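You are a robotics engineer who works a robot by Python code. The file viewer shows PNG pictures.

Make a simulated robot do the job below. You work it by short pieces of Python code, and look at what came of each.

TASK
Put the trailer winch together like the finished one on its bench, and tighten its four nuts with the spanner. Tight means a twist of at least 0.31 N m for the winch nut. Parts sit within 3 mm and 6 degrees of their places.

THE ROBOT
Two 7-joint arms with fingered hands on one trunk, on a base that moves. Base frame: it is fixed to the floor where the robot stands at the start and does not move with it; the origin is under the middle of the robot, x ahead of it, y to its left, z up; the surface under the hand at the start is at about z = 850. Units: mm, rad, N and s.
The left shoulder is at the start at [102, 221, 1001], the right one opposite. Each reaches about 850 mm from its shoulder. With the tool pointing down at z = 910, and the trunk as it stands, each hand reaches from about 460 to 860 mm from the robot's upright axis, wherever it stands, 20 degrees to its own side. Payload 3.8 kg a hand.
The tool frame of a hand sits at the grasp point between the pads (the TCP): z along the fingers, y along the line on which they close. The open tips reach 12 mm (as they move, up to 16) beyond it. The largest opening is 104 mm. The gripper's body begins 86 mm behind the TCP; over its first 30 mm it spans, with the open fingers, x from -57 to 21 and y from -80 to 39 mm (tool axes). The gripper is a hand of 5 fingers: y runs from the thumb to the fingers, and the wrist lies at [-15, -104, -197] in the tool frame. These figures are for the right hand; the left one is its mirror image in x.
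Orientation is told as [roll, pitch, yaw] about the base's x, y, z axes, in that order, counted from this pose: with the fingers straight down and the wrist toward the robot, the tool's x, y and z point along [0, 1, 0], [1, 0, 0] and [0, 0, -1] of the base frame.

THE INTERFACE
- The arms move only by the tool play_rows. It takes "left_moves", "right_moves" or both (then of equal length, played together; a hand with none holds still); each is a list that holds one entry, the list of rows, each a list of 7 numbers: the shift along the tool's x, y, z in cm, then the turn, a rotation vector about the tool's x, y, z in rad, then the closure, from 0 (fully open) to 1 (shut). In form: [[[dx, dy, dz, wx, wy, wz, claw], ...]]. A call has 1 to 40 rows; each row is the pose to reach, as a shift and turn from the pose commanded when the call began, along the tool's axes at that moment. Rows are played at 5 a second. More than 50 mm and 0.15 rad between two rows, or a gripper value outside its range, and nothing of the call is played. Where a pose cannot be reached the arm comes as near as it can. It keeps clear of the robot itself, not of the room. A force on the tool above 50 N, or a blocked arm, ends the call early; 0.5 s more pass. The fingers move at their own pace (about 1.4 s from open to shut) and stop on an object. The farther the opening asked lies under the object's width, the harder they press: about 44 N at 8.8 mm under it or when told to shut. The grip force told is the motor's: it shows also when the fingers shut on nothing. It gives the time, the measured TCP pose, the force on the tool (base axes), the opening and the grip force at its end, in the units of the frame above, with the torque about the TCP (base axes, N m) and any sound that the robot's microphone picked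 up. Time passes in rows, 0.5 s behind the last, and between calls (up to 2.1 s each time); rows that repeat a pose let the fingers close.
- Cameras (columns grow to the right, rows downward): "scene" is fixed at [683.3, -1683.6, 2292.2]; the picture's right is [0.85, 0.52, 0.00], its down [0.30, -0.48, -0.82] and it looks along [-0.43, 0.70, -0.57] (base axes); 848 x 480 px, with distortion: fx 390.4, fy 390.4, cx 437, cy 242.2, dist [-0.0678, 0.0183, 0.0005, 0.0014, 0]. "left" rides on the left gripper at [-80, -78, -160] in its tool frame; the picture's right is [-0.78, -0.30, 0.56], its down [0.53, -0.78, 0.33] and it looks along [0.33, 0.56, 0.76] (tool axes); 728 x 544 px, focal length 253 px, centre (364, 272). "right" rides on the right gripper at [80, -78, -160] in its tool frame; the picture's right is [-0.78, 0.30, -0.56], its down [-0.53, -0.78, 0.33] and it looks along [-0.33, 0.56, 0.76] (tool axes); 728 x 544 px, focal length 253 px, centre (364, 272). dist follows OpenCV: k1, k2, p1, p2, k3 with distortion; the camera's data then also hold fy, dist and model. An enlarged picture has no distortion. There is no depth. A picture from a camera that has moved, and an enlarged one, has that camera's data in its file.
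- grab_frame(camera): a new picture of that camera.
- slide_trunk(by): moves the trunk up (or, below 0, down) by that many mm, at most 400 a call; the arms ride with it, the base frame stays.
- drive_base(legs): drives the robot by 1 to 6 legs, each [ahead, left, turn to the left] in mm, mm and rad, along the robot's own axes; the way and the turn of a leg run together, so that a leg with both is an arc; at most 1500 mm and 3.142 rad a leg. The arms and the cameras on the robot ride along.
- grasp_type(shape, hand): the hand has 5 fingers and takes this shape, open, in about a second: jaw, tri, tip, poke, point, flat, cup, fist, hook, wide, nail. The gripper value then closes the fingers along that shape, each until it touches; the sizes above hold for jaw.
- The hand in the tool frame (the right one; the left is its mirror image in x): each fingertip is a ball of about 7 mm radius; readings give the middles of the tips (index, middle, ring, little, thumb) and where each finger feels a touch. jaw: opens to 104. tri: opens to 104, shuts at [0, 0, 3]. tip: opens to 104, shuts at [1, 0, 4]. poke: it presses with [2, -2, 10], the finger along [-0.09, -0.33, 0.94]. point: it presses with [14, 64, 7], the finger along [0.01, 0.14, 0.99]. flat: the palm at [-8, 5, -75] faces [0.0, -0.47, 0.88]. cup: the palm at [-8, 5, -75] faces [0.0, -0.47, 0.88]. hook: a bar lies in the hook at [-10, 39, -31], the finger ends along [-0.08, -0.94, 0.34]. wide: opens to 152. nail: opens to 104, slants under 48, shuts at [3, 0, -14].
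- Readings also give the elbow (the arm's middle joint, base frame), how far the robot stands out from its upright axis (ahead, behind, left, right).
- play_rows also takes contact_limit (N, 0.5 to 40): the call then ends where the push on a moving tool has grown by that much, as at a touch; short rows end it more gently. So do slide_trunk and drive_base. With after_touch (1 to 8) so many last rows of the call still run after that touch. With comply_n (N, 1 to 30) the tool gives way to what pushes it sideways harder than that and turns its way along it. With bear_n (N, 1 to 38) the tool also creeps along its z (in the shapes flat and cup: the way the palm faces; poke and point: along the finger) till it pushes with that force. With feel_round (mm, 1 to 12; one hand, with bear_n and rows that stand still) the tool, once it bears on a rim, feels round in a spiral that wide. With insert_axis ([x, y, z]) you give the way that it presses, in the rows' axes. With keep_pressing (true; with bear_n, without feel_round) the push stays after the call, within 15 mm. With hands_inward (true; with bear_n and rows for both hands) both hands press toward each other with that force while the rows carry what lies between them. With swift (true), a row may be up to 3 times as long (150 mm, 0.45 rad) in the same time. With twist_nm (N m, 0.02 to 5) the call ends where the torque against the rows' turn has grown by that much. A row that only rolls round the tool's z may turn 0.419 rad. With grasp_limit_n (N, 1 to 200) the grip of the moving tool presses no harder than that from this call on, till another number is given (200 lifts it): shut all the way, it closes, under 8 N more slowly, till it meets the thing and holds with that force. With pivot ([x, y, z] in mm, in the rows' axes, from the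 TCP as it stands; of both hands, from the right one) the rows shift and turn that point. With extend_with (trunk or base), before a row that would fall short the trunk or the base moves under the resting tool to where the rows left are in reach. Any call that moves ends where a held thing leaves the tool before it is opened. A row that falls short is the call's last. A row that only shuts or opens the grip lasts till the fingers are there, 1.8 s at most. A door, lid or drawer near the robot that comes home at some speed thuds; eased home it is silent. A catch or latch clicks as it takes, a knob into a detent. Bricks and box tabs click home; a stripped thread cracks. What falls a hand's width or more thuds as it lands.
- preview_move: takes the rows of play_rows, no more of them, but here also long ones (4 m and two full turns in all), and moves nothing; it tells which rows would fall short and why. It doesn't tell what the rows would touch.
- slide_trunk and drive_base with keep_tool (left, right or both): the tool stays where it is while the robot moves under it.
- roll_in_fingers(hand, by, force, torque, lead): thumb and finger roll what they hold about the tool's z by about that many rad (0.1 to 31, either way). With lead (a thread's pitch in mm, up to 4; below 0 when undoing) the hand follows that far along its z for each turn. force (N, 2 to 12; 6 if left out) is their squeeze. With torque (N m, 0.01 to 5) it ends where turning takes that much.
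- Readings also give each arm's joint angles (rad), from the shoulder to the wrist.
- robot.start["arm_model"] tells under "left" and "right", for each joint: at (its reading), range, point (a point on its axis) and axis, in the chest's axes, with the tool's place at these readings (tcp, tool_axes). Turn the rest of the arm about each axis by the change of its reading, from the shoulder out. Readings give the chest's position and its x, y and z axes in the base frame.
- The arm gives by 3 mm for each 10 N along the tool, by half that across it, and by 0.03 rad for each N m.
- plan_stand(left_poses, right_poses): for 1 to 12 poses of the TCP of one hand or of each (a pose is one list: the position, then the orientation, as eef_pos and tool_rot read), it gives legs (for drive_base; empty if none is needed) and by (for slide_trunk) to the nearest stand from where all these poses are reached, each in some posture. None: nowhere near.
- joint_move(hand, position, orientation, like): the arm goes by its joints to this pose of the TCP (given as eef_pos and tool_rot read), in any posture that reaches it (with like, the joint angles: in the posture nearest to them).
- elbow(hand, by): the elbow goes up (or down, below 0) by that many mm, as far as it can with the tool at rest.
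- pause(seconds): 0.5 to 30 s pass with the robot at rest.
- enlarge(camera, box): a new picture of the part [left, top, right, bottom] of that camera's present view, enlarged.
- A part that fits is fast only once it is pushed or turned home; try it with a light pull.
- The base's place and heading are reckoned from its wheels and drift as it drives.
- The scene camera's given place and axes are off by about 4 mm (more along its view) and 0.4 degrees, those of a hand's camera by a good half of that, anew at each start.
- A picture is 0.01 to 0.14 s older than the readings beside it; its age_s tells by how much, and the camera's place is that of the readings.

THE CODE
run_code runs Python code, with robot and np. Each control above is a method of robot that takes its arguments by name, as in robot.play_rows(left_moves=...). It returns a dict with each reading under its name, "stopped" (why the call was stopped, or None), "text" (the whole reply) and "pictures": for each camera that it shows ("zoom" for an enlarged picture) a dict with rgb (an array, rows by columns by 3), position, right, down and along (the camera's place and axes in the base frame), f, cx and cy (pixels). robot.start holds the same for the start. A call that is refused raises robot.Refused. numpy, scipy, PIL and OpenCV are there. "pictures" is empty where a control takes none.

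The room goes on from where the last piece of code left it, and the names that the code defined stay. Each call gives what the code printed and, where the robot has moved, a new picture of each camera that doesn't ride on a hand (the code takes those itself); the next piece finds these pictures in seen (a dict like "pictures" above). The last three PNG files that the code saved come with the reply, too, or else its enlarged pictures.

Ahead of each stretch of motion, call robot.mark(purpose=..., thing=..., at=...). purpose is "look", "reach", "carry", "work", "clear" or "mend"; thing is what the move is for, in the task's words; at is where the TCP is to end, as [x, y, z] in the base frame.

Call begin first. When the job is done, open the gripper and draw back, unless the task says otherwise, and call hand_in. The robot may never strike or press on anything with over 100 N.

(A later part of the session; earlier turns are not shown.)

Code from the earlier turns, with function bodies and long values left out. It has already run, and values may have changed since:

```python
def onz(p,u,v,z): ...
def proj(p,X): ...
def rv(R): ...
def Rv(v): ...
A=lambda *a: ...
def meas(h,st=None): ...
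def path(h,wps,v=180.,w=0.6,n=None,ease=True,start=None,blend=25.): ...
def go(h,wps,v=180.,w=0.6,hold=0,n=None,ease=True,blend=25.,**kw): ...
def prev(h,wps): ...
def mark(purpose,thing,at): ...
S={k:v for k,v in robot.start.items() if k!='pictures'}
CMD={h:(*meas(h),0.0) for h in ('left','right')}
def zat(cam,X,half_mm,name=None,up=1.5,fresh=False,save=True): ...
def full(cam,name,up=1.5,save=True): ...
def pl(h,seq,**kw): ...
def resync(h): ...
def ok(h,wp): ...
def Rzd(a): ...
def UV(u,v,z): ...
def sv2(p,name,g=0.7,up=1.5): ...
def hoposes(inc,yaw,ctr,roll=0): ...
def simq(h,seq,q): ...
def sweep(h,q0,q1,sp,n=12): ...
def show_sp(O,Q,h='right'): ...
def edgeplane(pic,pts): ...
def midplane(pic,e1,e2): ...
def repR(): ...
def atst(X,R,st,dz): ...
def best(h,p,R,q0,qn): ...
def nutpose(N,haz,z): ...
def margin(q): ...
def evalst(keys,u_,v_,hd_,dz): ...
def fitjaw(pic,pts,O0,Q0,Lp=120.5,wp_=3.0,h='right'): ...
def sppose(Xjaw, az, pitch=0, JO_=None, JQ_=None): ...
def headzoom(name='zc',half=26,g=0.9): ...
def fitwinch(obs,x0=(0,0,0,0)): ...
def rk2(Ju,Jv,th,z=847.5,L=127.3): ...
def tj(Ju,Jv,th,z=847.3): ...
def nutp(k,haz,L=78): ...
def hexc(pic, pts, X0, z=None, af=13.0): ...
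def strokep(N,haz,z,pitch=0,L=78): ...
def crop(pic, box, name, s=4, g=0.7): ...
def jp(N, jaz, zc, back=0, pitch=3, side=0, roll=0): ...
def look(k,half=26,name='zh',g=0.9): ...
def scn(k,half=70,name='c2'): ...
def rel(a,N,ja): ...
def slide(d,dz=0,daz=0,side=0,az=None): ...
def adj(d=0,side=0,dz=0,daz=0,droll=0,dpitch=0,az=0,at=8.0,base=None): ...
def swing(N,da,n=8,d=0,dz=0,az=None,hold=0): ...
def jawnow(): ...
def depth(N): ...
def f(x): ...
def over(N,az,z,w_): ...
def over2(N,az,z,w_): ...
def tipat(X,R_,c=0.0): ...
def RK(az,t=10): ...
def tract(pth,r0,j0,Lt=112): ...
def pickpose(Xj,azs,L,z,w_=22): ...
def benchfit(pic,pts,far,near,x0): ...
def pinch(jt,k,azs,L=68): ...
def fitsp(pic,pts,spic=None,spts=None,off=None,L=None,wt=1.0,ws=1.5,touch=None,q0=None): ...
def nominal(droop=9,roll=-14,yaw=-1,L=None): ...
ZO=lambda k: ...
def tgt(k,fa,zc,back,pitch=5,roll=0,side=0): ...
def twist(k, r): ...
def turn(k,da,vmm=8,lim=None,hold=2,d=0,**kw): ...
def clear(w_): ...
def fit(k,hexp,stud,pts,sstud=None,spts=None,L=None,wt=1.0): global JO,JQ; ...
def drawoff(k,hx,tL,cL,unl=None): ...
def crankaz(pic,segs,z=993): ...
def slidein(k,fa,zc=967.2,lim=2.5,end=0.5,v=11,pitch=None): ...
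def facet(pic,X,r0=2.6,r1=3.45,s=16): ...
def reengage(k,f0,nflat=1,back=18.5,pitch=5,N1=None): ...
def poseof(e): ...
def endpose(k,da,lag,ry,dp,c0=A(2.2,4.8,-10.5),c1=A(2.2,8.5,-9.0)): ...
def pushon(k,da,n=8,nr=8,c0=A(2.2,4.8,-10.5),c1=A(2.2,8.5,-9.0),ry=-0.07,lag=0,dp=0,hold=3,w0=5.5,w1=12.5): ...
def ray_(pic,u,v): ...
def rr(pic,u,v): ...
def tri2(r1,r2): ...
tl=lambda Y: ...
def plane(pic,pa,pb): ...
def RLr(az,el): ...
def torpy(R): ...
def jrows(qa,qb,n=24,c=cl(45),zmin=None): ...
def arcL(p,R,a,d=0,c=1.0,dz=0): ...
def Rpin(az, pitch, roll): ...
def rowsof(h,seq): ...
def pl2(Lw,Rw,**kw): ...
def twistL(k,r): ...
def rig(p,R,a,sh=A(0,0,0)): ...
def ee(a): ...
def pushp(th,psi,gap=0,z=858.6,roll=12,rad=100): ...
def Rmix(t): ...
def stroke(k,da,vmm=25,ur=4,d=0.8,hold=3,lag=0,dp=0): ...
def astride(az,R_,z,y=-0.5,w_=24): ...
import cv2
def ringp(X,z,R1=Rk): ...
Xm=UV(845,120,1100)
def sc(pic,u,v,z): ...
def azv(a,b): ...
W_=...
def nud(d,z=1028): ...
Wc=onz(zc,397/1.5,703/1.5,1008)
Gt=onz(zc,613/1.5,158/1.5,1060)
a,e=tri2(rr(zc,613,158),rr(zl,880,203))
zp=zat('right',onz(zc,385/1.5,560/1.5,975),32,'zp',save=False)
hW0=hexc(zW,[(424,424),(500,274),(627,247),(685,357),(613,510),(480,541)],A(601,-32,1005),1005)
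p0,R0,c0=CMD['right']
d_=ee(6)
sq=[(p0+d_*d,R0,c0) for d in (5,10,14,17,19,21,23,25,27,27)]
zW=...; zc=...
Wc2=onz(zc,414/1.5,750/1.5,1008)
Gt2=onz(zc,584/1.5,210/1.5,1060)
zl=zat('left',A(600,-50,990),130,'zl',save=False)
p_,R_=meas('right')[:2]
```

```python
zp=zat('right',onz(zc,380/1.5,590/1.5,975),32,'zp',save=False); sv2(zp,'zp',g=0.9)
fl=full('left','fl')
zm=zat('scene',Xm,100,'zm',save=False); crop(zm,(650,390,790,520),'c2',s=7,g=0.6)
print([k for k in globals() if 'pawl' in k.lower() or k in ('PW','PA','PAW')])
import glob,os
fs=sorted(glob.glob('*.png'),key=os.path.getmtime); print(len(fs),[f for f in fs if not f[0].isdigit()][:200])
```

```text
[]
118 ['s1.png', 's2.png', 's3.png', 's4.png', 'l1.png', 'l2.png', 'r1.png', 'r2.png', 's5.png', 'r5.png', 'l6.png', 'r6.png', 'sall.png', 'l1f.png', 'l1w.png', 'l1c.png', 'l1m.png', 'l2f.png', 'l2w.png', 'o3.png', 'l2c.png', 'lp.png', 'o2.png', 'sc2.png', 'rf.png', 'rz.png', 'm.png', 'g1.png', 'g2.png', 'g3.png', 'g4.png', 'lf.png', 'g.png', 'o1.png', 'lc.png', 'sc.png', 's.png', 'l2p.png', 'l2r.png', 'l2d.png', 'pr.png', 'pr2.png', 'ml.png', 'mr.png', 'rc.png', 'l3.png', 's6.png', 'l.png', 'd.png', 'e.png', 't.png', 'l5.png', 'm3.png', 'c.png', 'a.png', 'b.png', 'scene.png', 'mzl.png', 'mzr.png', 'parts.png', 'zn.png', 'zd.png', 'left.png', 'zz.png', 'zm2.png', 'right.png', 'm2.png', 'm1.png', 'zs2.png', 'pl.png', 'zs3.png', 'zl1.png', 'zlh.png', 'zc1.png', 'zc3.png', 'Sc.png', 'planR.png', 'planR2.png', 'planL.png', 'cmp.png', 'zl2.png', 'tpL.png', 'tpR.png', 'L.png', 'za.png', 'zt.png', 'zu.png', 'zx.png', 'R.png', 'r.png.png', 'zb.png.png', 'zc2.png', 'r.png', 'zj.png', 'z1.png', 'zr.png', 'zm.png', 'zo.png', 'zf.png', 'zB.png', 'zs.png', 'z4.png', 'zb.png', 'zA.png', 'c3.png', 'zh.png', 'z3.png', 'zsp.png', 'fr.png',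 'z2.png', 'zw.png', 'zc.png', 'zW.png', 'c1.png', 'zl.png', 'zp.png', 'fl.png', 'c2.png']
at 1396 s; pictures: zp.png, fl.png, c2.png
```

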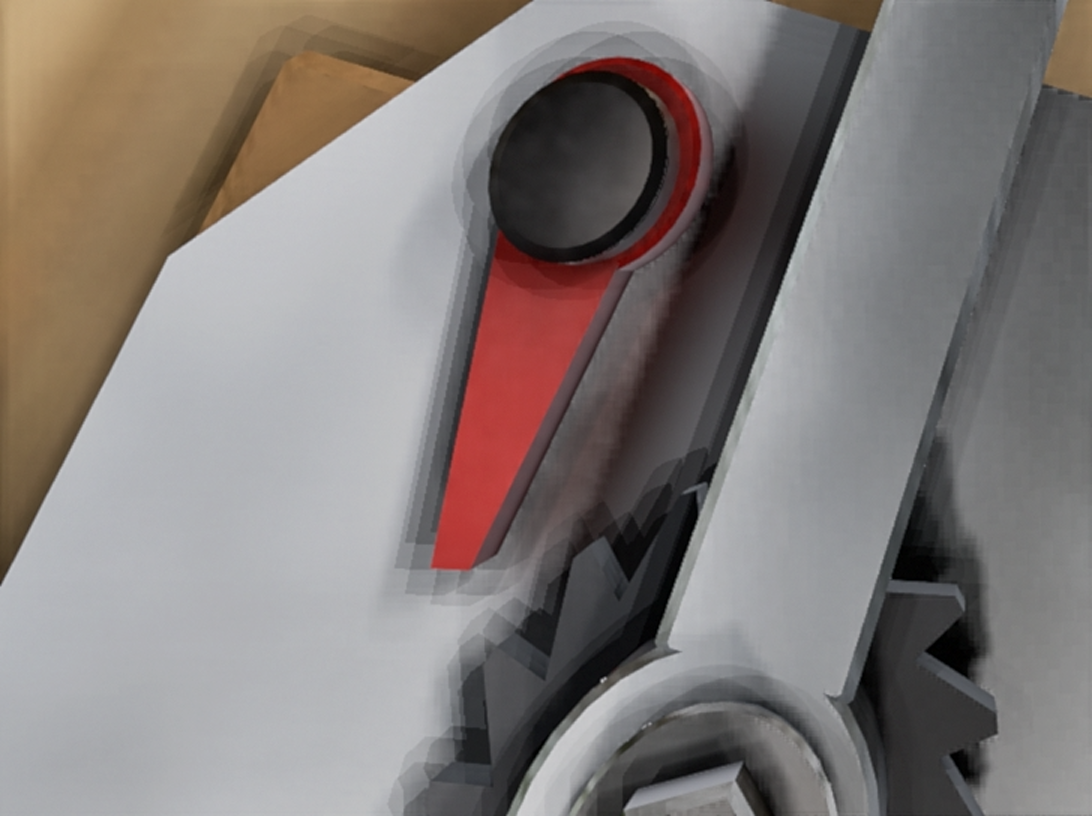

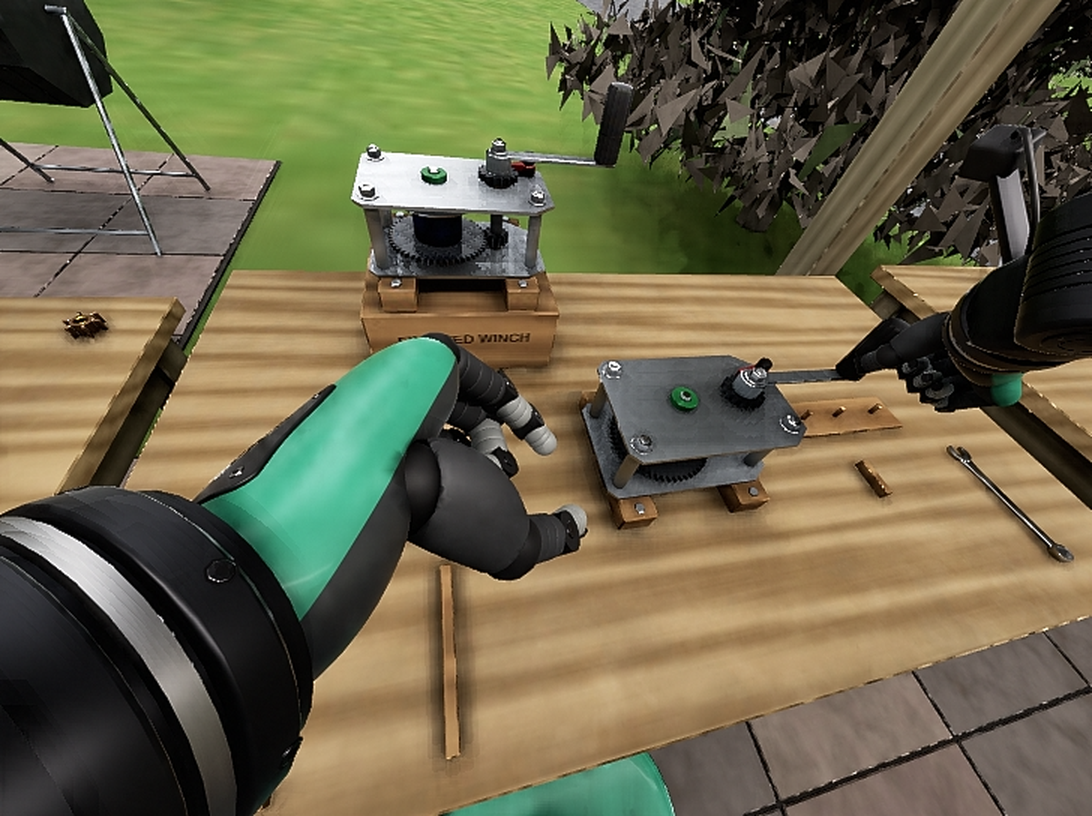

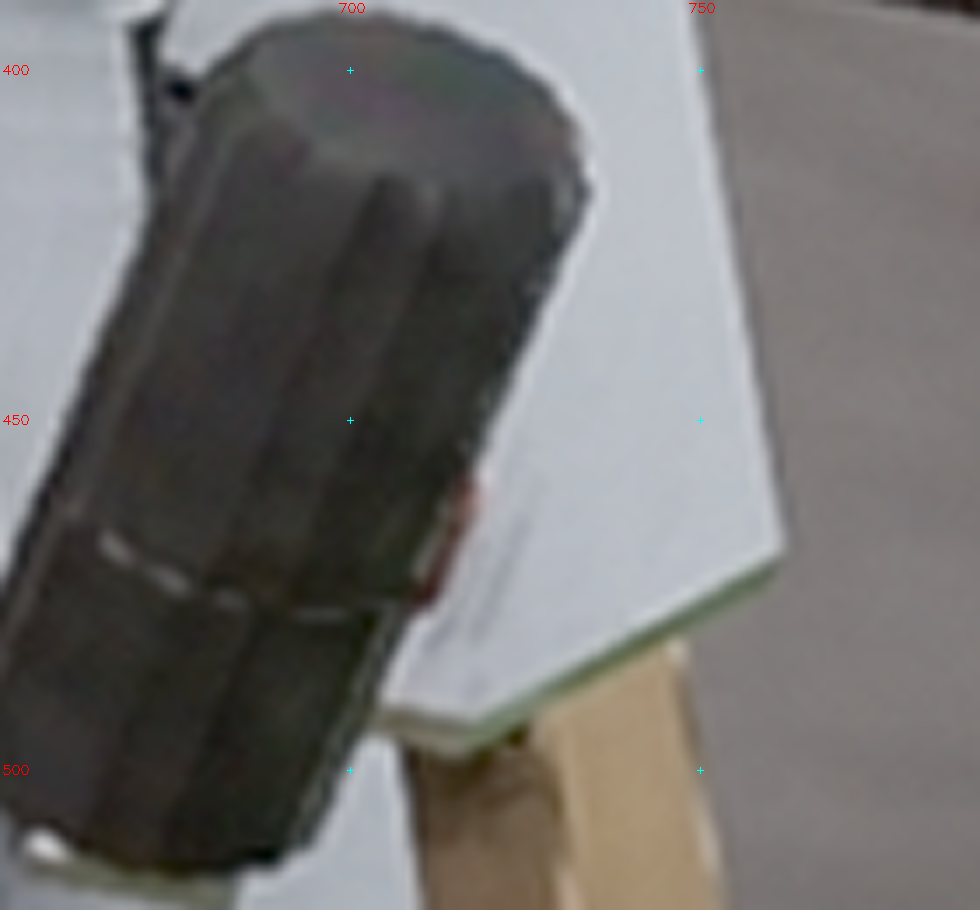

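```python
print('pawl',crankaz(zp,[((497,232),(431,569)),((618,268),(471,569))],972),'cover',crankaz(zp,[((0,584),(167,257))],961.5))
ims=[]
for f in ['l1m.png','m.png','ml.png','mr.png','m3.png','mzl.png','mzr.png','zm2.png','m2.png','m1.png','cmp.png','pl.png']:
    i_=cv2.imread(f); s=min(400/i_.shape[1],300/i_.shape[0]); i_=cv2.resize(i_,None,fx=s,fy=s,interpolation=cv2.INTER_AREA); c_=np.zeros((300,400,3),np.uint8); c_[:i_.shape[0],:i_.shape[1]]=i_; cv2.putText(c_,f,(5,20),0,0.7,(0,0,255),2); ims.append(c_)
cv2.imwrite('sheet.png',np.vstack([np.hstack(ims[i:i+4]) for i in (0,4,8)]))
zq=zat('left',UV(850,90,1075),70,'zq',save=False); sv2(zq,'zq',g=0.8)
pics=[k for k,v in globals().items() if isinstance(v,dict) and 'rgb' in v and 'position' in v]; print(len(pics))
Pm=A(846,208,1072); good=[]
for k in pics:
    v=globals()[k]
    try:
        q=proj(v,Pm).ravel(); h_,w_=v['rgb'].shape[:2]; d=Pm-A(*v['position'])
        if 0<q[0]<w_ and 0<q[1]<h_ and d@A(*v['along'])>0 and np.linalg.norm(d)<1200: good.append((k,np.round(v['position']).astype(int).tolist(),round(v['f']/np.linalg.norm(d),2),q.round().tolist()))
    except Exception as ex: pass
for g_ in good: print(g_)
```

```text
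pawl [np.float64(114.2), np.float64(94.1)] cover [np.float64(-80.5)]
59
('L0', [518, 82, 1394], np.float64(0.53), [355.0, 229.0])
('zq', [340, 233, 1256], np.float64(2.8), [464.0, 297.0])
('fl', [340, 233, 1256], np.float64(0.47), [355.0, 114.0])
at 1396 s; pictures: sheet.png, zq.png
```

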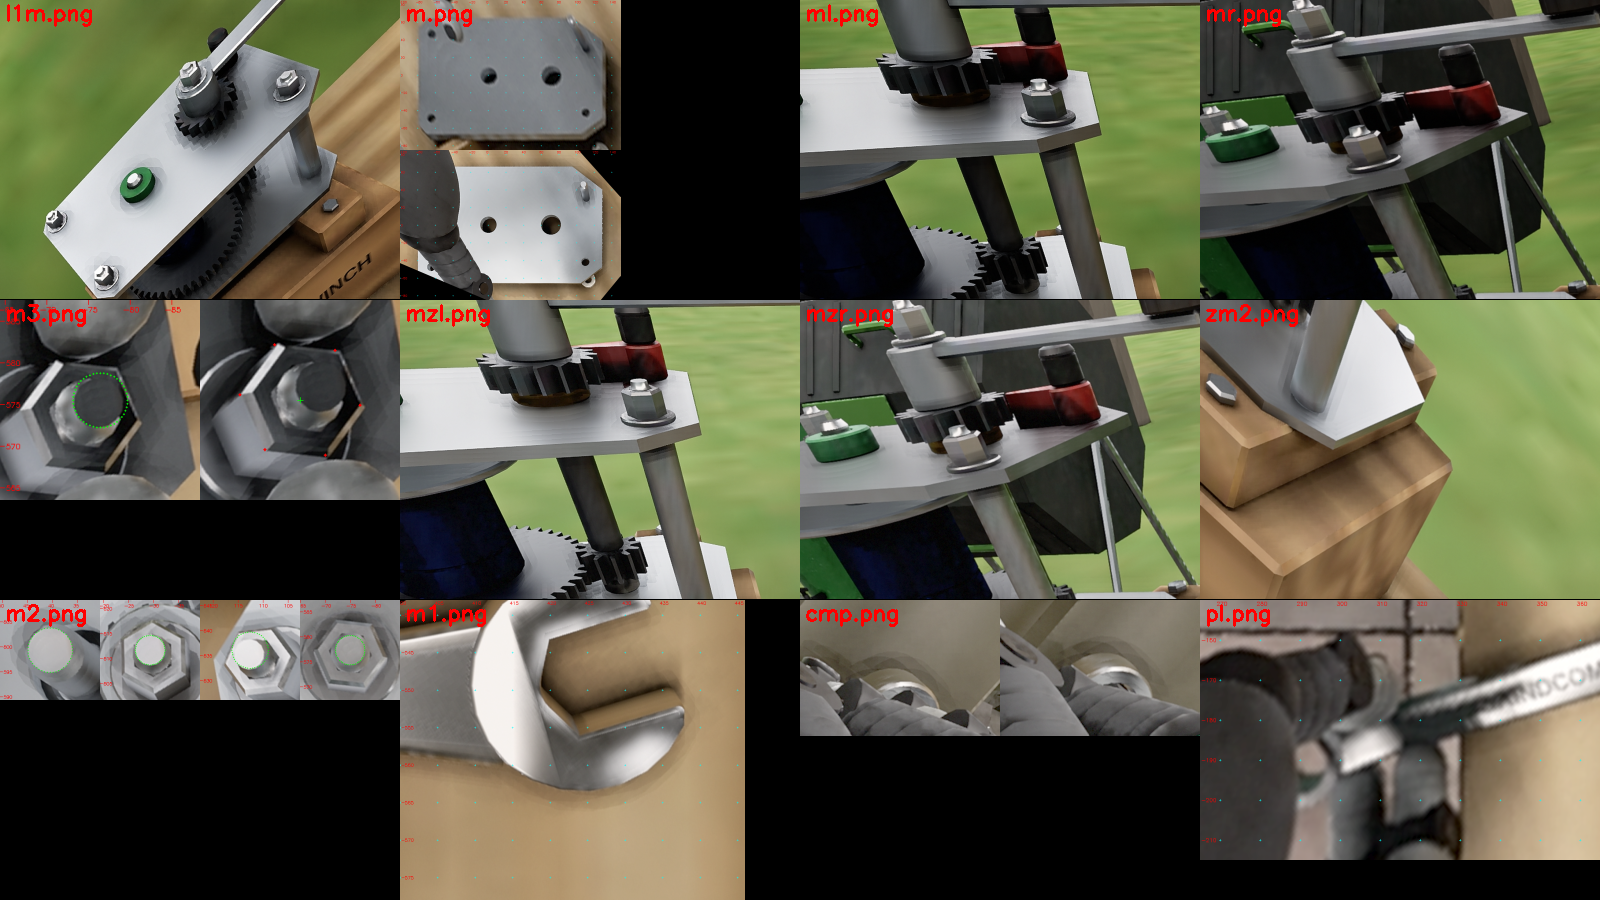

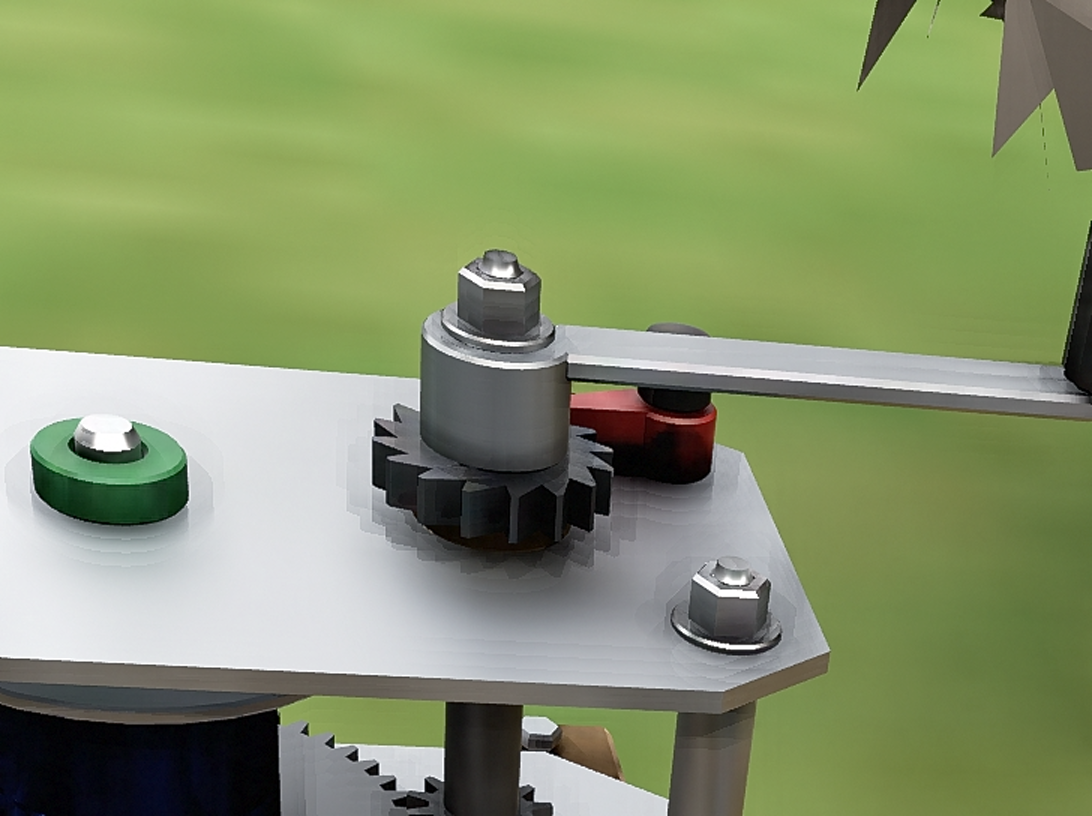

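```python
crop(zq,(555,375,725,445),'c1',s=7,g=0.7)
rgb=cv2.resize(zq['rgb'],None,fx=1.5,fy=1.5,interpolation=cv2.INTER_CUBIC).astype(float); red=rgb[...,0]-0.5*(rgb[...,1]+rgb[...,2])
for x in range(574,650,6):
    print(x,' '.join('%3d'%red[y,x] for y in range(386,416,1)))
```

```text
574  15  14  14  15  15  18  26  38  56  71  80  86  88  88  87  87  87  88  85  84  76  63  50  28  32  31  31  31  31  32
580  15  14  14  15  17  24  37  53  69  80  83  85  84  85  85  84  83  82  82  83  77  65  52  30  32  31  32  32  33  32
586  15  15  14  16  19  30  48  63  79  87  87  88  87  86  85  85  84  84  84  84  78  70  58  41  30  35  35  35  36  35
592  15  14  14  19  25  40  59  73  84  88  89  89  90  90  88  88  87  86  85  85  84  77  67  51  33  36  37  37  37  38
598  15  16  16  23  33  54  75  86  92  93  94  94  91  90  88  87  85  86  85  86  84  80  73  60  41  40  40  40  41  41
604  15  16  19  28  41  62  80  89  94  95  94  94  93  90  88  86  85  84  84  85  85  80  74  61  44  43  43  43  45  45
610  13  15  22  36  53  72  85  90  93  93  93  92  90  88  86  85  82  82  82  82  83  80  75  66  56  47  45  48  48  47
616  10  14  24  40  57  75  85  89  91  90  91  90  89  86  84  82  82  82  82  82  81  78  75  68  57  47  44  47  46  47
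622  13  17  27  42  56  70  78  80  82  83  83  84  83  82  82  81  80  79  81  80  80  78  76  71  63  56  45  49  49  49
628  12  19  33  47  55  63  67  70  71  72  74  74  75  76  76  76  76  76  77  78  79  77  76  71  62  55  44  49  50  51
634   7  15  27  41  49  57  59  59  58  58  58  58  59  61  62  65  67  71  74  76  78  77  76  73  67  60  51  51  50  51
640  -3  -2   0   0   1   1   0   1   1  14  23  29  33  36  40  44  48  53  59  63  65  68  68  67  65  61  57  54  53  53
646  -4  -4   0   0   1   1   0   0   1   1   1   1   3   4   4   6  15  24  32  35  40  43  46  49  52  52  50  46  51  51
at 1396 s; pictures: c1.png
```

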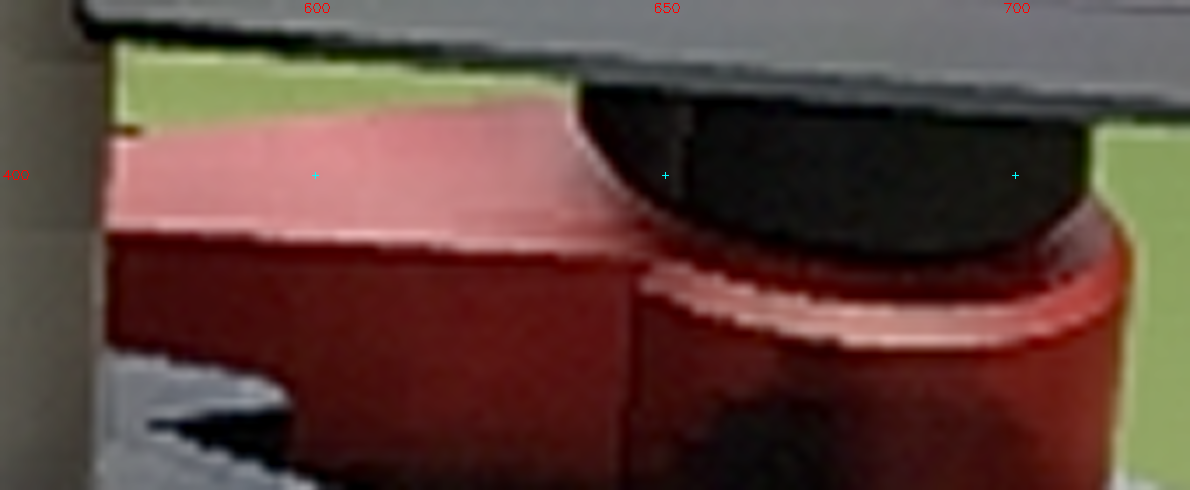

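```python
import inspect
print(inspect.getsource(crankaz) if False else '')
print(crankaz(zq,[((644,412.3),(572,408.0)),((628,388.6),(574,393.8))],1074))
print(crankaz(zq,[((722,692),(0,657))],1061.5))
print(CMD['right'][0],CMD['right'][2],CMD['left'][0],CMD['left'][2])
```

```text

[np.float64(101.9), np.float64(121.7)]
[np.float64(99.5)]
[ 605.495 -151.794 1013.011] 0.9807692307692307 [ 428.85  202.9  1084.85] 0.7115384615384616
at 1396 s; pictures: none, as the robot has not moved
```

```python
from PIL import Image
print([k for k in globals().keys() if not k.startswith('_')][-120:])
print(zq.keys(), zq['rgb'].shape, zq['position'], zq['f'])
Image.fromarray(zq['rgb']).save('zq.png')
a=full('left','fl'); b=full('right','fr')
```

```text
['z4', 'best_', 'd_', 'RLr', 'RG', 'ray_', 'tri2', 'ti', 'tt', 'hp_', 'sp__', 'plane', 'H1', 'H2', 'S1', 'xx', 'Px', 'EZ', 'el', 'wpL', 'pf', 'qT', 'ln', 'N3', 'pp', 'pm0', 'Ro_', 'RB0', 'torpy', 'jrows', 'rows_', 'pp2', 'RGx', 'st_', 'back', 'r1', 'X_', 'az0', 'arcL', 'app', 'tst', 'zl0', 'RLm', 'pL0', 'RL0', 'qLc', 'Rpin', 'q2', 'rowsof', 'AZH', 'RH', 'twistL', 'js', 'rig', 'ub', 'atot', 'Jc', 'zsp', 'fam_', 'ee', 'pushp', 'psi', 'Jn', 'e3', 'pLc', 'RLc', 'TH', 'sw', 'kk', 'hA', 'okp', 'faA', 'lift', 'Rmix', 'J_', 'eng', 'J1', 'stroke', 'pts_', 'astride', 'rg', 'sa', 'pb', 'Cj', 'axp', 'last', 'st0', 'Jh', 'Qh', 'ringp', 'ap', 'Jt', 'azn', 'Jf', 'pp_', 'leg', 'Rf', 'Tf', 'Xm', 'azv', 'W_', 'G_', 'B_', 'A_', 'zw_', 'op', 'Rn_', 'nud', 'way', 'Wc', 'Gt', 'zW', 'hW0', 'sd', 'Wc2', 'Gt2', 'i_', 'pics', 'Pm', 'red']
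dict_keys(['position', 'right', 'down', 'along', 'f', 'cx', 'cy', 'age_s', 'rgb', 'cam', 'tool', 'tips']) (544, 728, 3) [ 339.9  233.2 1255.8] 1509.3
at 1396 s; pictures: zq.png, fl.png, fr.png
```

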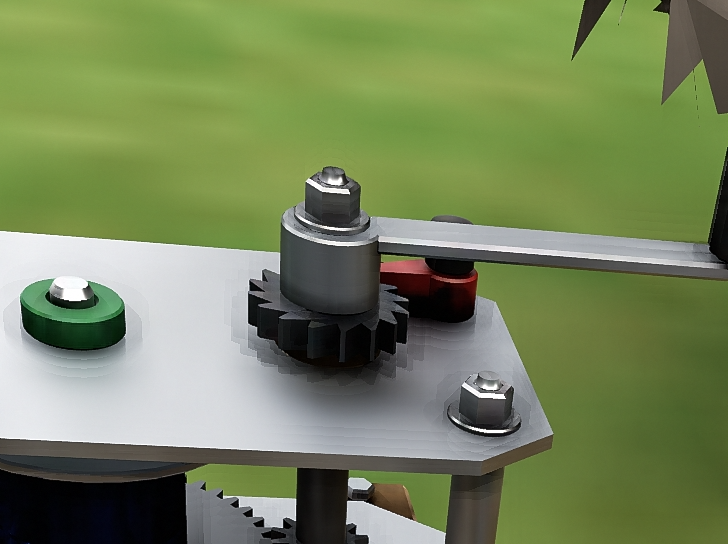

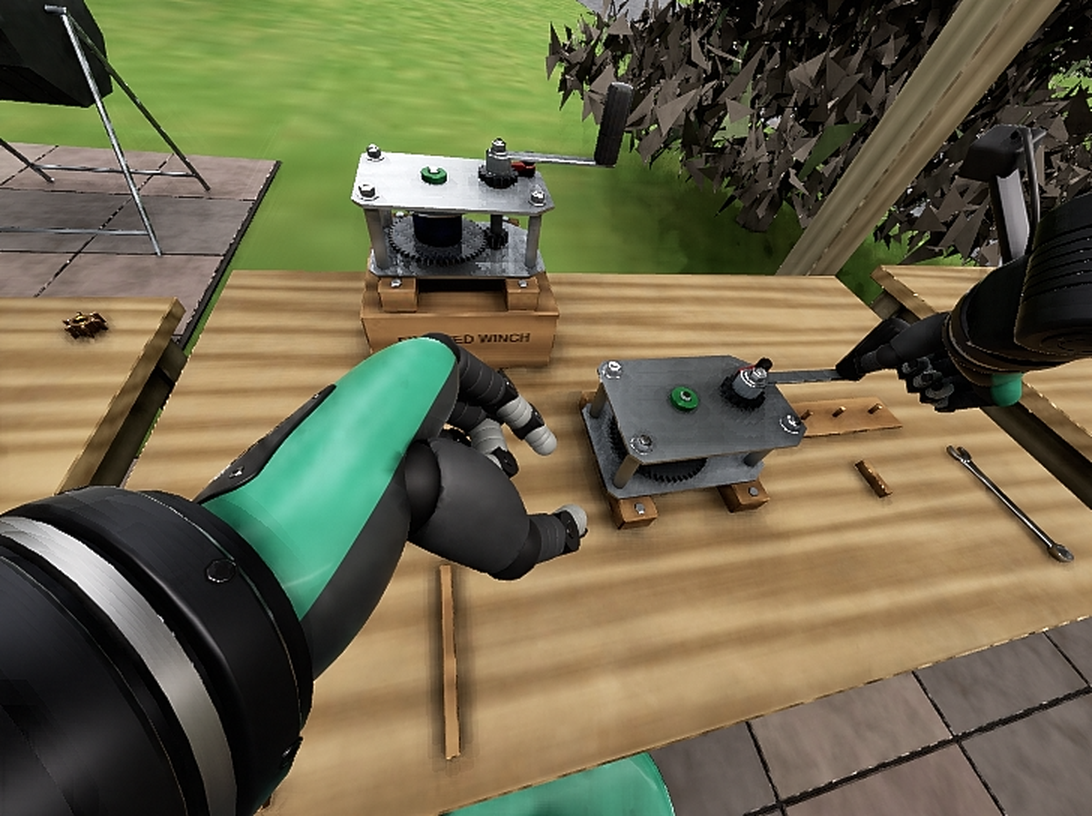

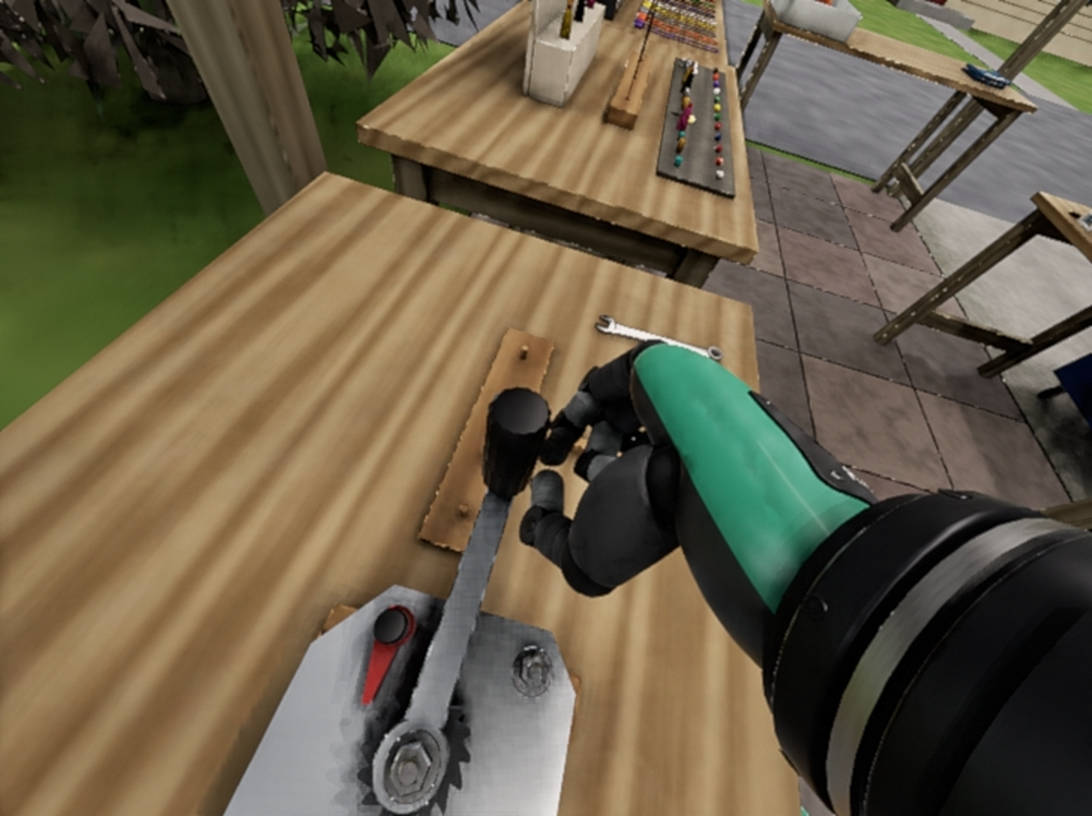

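```python
Xp=onz(zq,450,280,1074); print(Xp)
Xw=onz(zq,333,175,1105); print(Xw)
print(Pm)
```

```text
[ 851.759  212.405 1074.   ]
[ 825.172  247.911 1105.   ]
[ 846.  208. 1072.]
at 1396 s; pictures: none, as the robot has not moved
```

```python
zm=zat('left',A([850,222,1074]) if False else np.array([850,222,1074.]),40,'m_left',save=True)
zs=zat('scene',np.array([850,222,1074.]),70,'m_scene',save=True)
zr=zat('right',np.array([625,-50,973.]),50,'my_right',save=True)
for z in (zm,zs,zr): print(z['f'],z['position'],z['rgb'].shape)
```

```text
1509.3 [ 339.9  233.2 1255.8] (544, 728, 3)
2216.8 [  683.3 -1683.6  2292.2] (482, 848, 3)
814.2 [ 602.7  -71.9 1194.4] (544, 728, 3)
at 1396 s; pictures: m_left.png, m_scene.png, my_right.png
```

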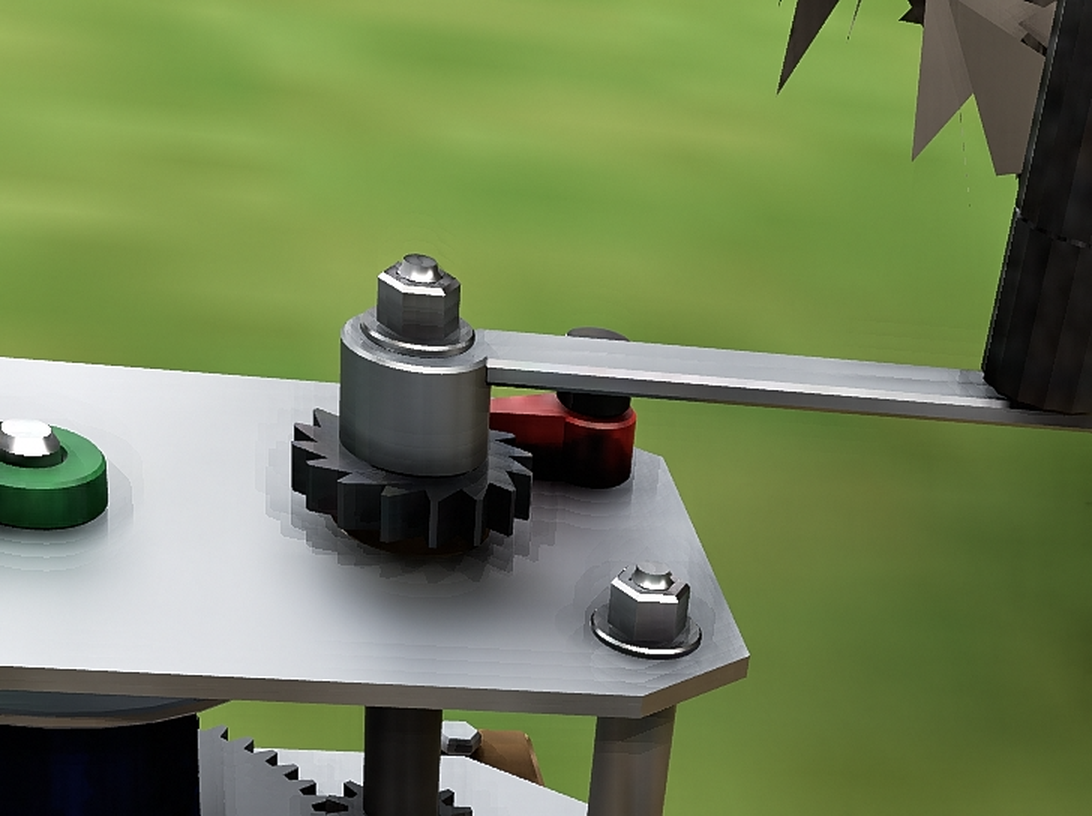

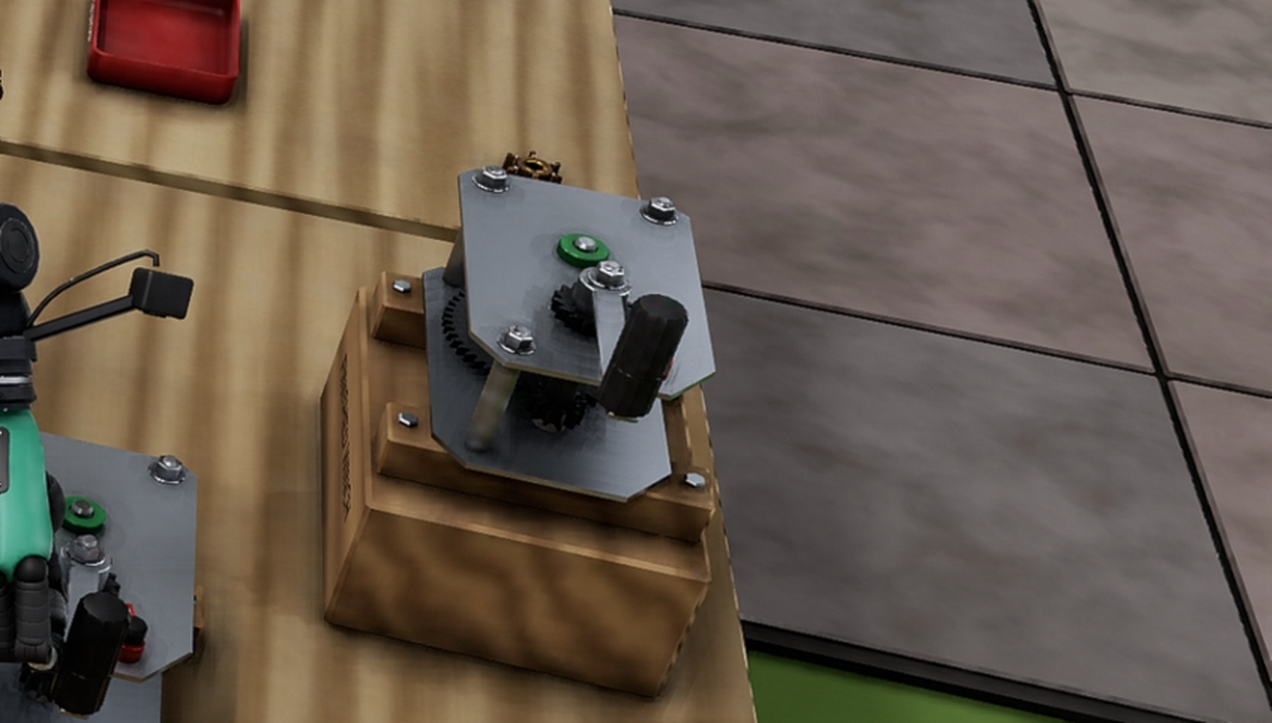

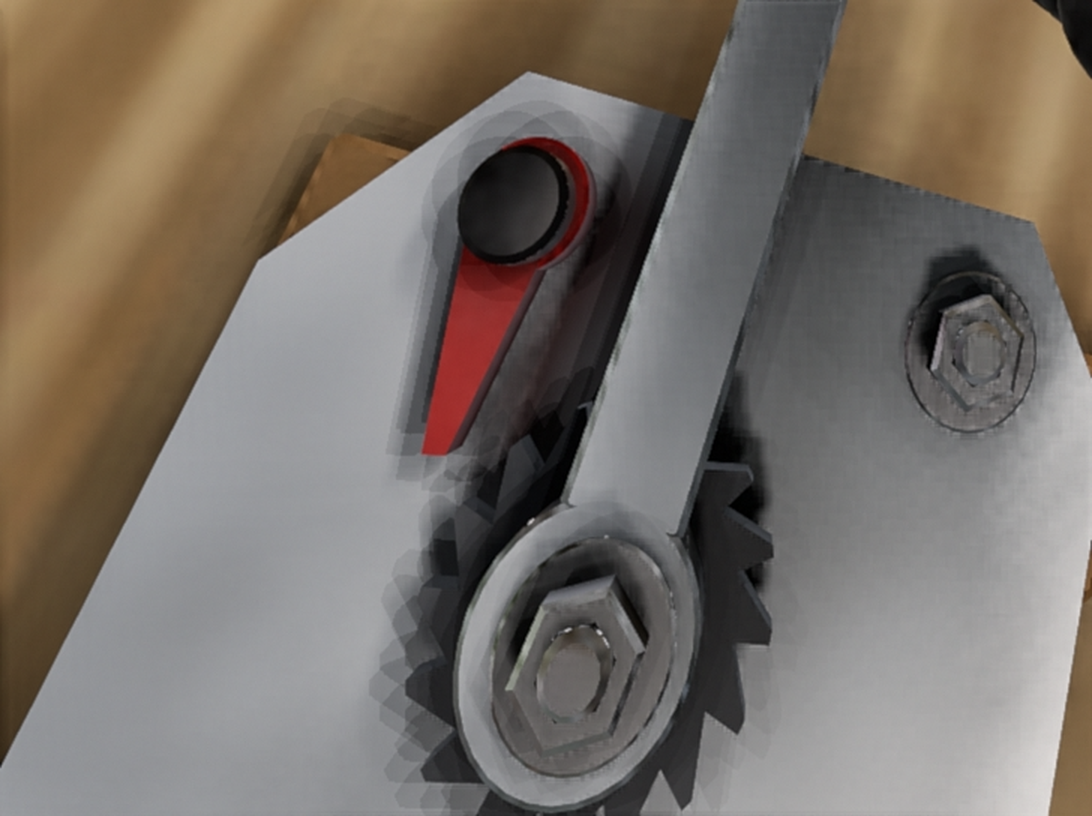

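```python
import cv2
from PIL import Image
# my pawl outline at z=973
pts={'nose_far':(423,453),'nose_near':(447,454),'root_far':(462,250),'root_near':(537,268)}
P={k:onz(zr,u/1.5,v/1.5,973) for k,(u,v) in pts.items()}
for k in P: print(k,P[k])
# hub ring top
for uv_ in [(540,137),(589,190),(560,253)]:
    print(onz(zr,uv_[0]/1.5,uv_[1]/1.5,973))
im=zm['rgb'][200:340,300:450]
im=cv2.resize(im,None,fx=7,fy=7,interpolation=cv2.INTER_CUBIC)
im=(255*(im/255.)**0.7).astype(np.uint8)
Image.fromarray(im).save('mp.png')
```

```text
nose_far [634.175 -36.887 973.   ]
nose_near [631.22  -37.994 973.   ]
root_far [643.966 -58.43  973.   ]
root_near [632.963 -60.776 973.   ]
[642.556 -75.311 973.   ]
[631.865 -72.246 973.   ]
[631.059 -63.664 973.   ]
at 1396 s; pictures: mp.png
```

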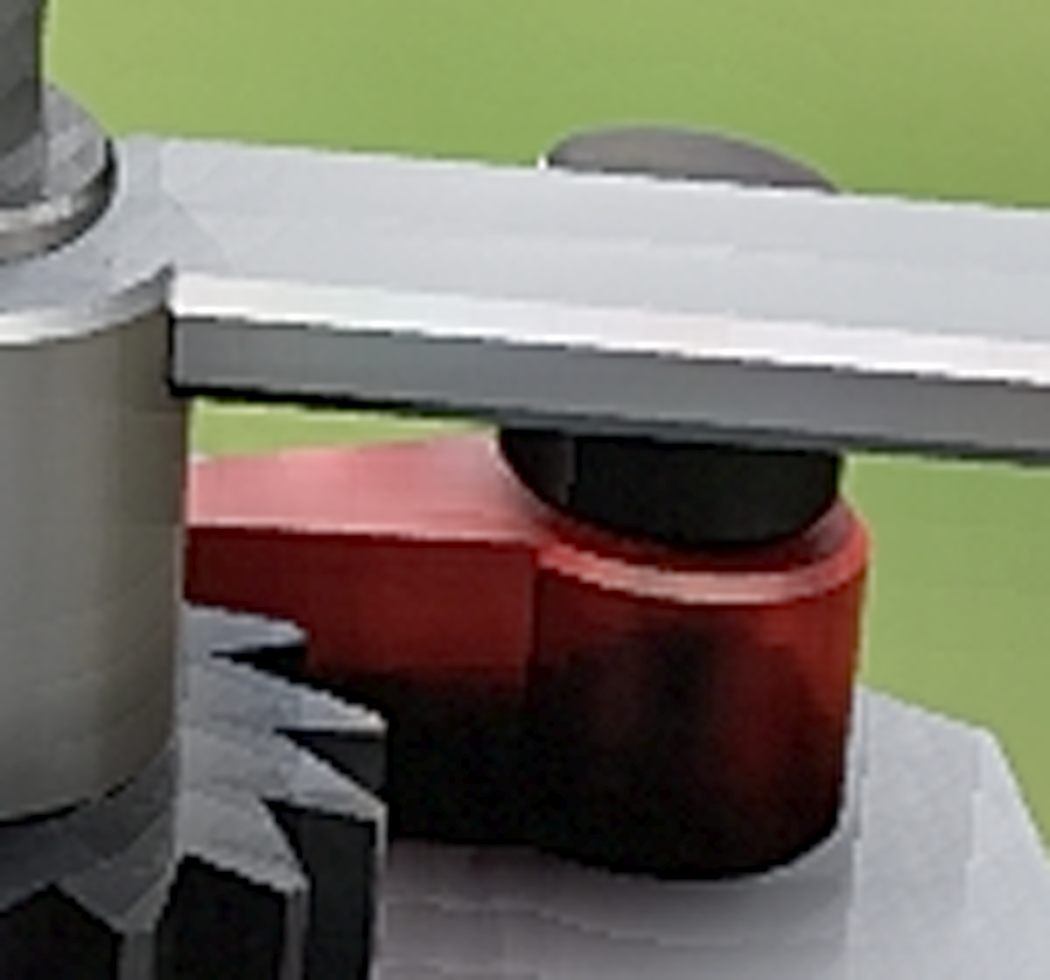

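```python
def fit_edge(pic,u0,v0,u1,v1,chan,half=3,sign=None):
    I=pic['rgb'].astype(float)
    F=chan(I)
    us=np.arange(int(np.ceil(u0)),int(u1)+1); vs=[]
    for u in us:
        vc=v0+(v1-v0)*(u-u0)/(u1-u0)
        vv=np.arange(int(round(vc))-half,int(round(vc))+half+1)
        col=F[vv,u]; g=np.diff(col)
        if sign: g=np.clip(g*sign,0,None)
        else: g=abs(g)
        g=g**2
        vs.append(((vv[:-1]+.5)*g).sum()/g.sum())
    vs=np.array(vs); k=np.polyfit(us,vs,1)
    res=vs-np.polyval(k,us)
    a=onz(pic,us[0],np.polyval(k,us[0]),1074); b=onz(pic,us[-1],np.polyval(k,us[-1]),1074)
    d=a-b
    return np.degrees(np.arctan2(d[1],d[0])),res.std(),k
c=lambda x,y:(300+(x+.5)/7-.5,200+(y+.5)/7-.5)
out=[]
for i in range(3):
    z_=zat('left',np.array([850,222,1074.]),40,None,save=False,fresh=True) if i else zm
    n=fit_edge(z_,*c(205,527),*c(520,544),lambda I:I[...,1]+I[...,2],sign=-1)
    f_=fit_edge(z_,*c(205,462),*c(455,437),lambda I:I[...,0]-I[...,1],sign=1,half=2)
    cr=fit_edge(z_,*c(200,140),*c(520,168),lambda I:I[...,2],sign=1)
    cv_=fit_edge(z_,5,438,420,461,lambda I:I.sum(2),sign=-1,half=4)
    print(np.round([n[0],f_[0],cr[0],cv_[0]],1),np.round([n[1],f_[1],cr[1],cv_[1]],2))
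```

```text
code602:12: RuntimeWarning: invalid value encountered in scalar divide
  vs.append(((vv[:-1]+.5)*g).sum()/g.sum())
[102.2 120.8  99.5   nan] [0.19 0.13 0.15  nan]
[102.2 120.8  99.5   nan] [0.19 0.13 0.16  nan]
[102.2 120.8  99.5   nan] [0.19 0.14 0.15  nan]
at 1396 s; pictures: 4316_zoom.png, 4318_zoom.png
```

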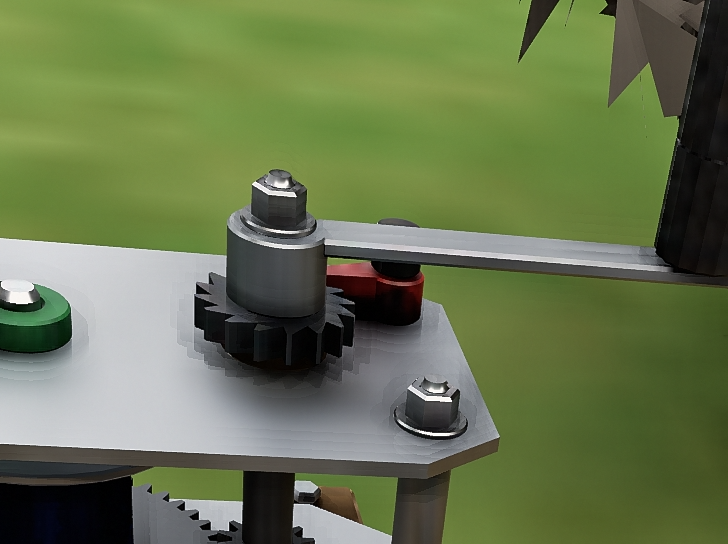

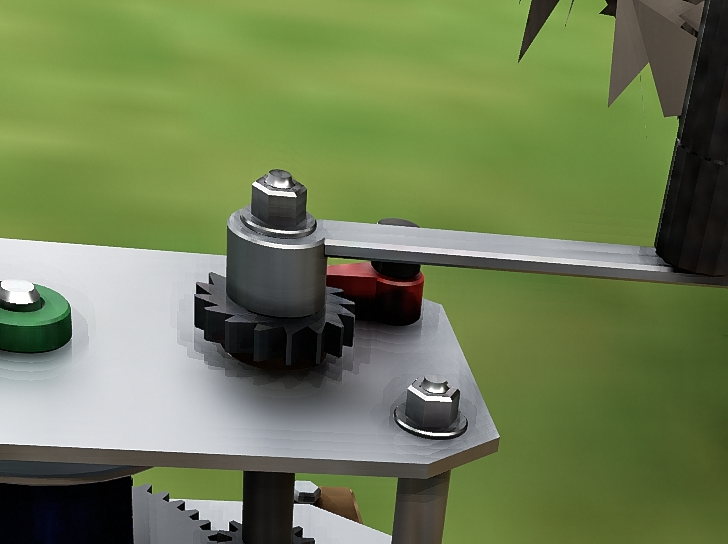

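```python
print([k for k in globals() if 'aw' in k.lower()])
print('W nut top',onz(zr,572/1.5,672/1.5,1010), 'W_',W_,'Wc2',Wc2)
for uv_ in [(752,467),(773,540),(771,625),(746,712),(408,680),(422,765)]:
    print('tooth',onz(zr,uv_[0]/1.5,uv_[1]/1.5,977).round(1))
print('cover edge',crankaz(zr,[((258,261),(0,762))],961.5), crankaz(zr,[((527,72),(1034,222))],961.5))
print('crank',crankaz(zr,[((738,2),(568,502)),((840,2),(679,530))],993))
zl=zat('left',np.array([630,-50,973.]),40,'my_left',save=True)
import inspect
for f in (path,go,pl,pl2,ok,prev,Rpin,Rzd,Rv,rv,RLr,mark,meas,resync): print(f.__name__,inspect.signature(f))
```

```text
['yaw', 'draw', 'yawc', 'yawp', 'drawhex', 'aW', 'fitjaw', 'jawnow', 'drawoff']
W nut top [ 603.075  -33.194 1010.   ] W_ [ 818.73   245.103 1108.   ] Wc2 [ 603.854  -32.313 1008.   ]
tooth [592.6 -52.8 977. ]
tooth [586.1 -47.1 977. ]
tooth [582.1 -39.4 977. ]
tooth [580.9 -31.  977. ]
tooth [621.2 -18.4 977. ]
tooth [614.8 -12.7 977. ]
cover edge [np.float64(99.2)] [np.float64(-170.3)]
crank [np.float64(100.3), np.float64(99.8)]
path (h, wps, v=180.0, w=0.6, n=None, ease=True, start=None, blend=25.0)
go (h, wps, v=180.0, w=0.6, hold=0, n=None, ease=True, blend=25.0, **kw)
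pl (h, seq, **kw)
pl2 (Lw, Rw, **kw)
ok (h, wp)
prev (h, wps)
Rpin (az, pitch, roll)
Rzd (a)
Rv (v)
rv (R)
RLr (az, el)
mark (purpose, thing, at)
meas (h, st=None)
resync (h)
at 1396 s; pictures: my_left.png
```

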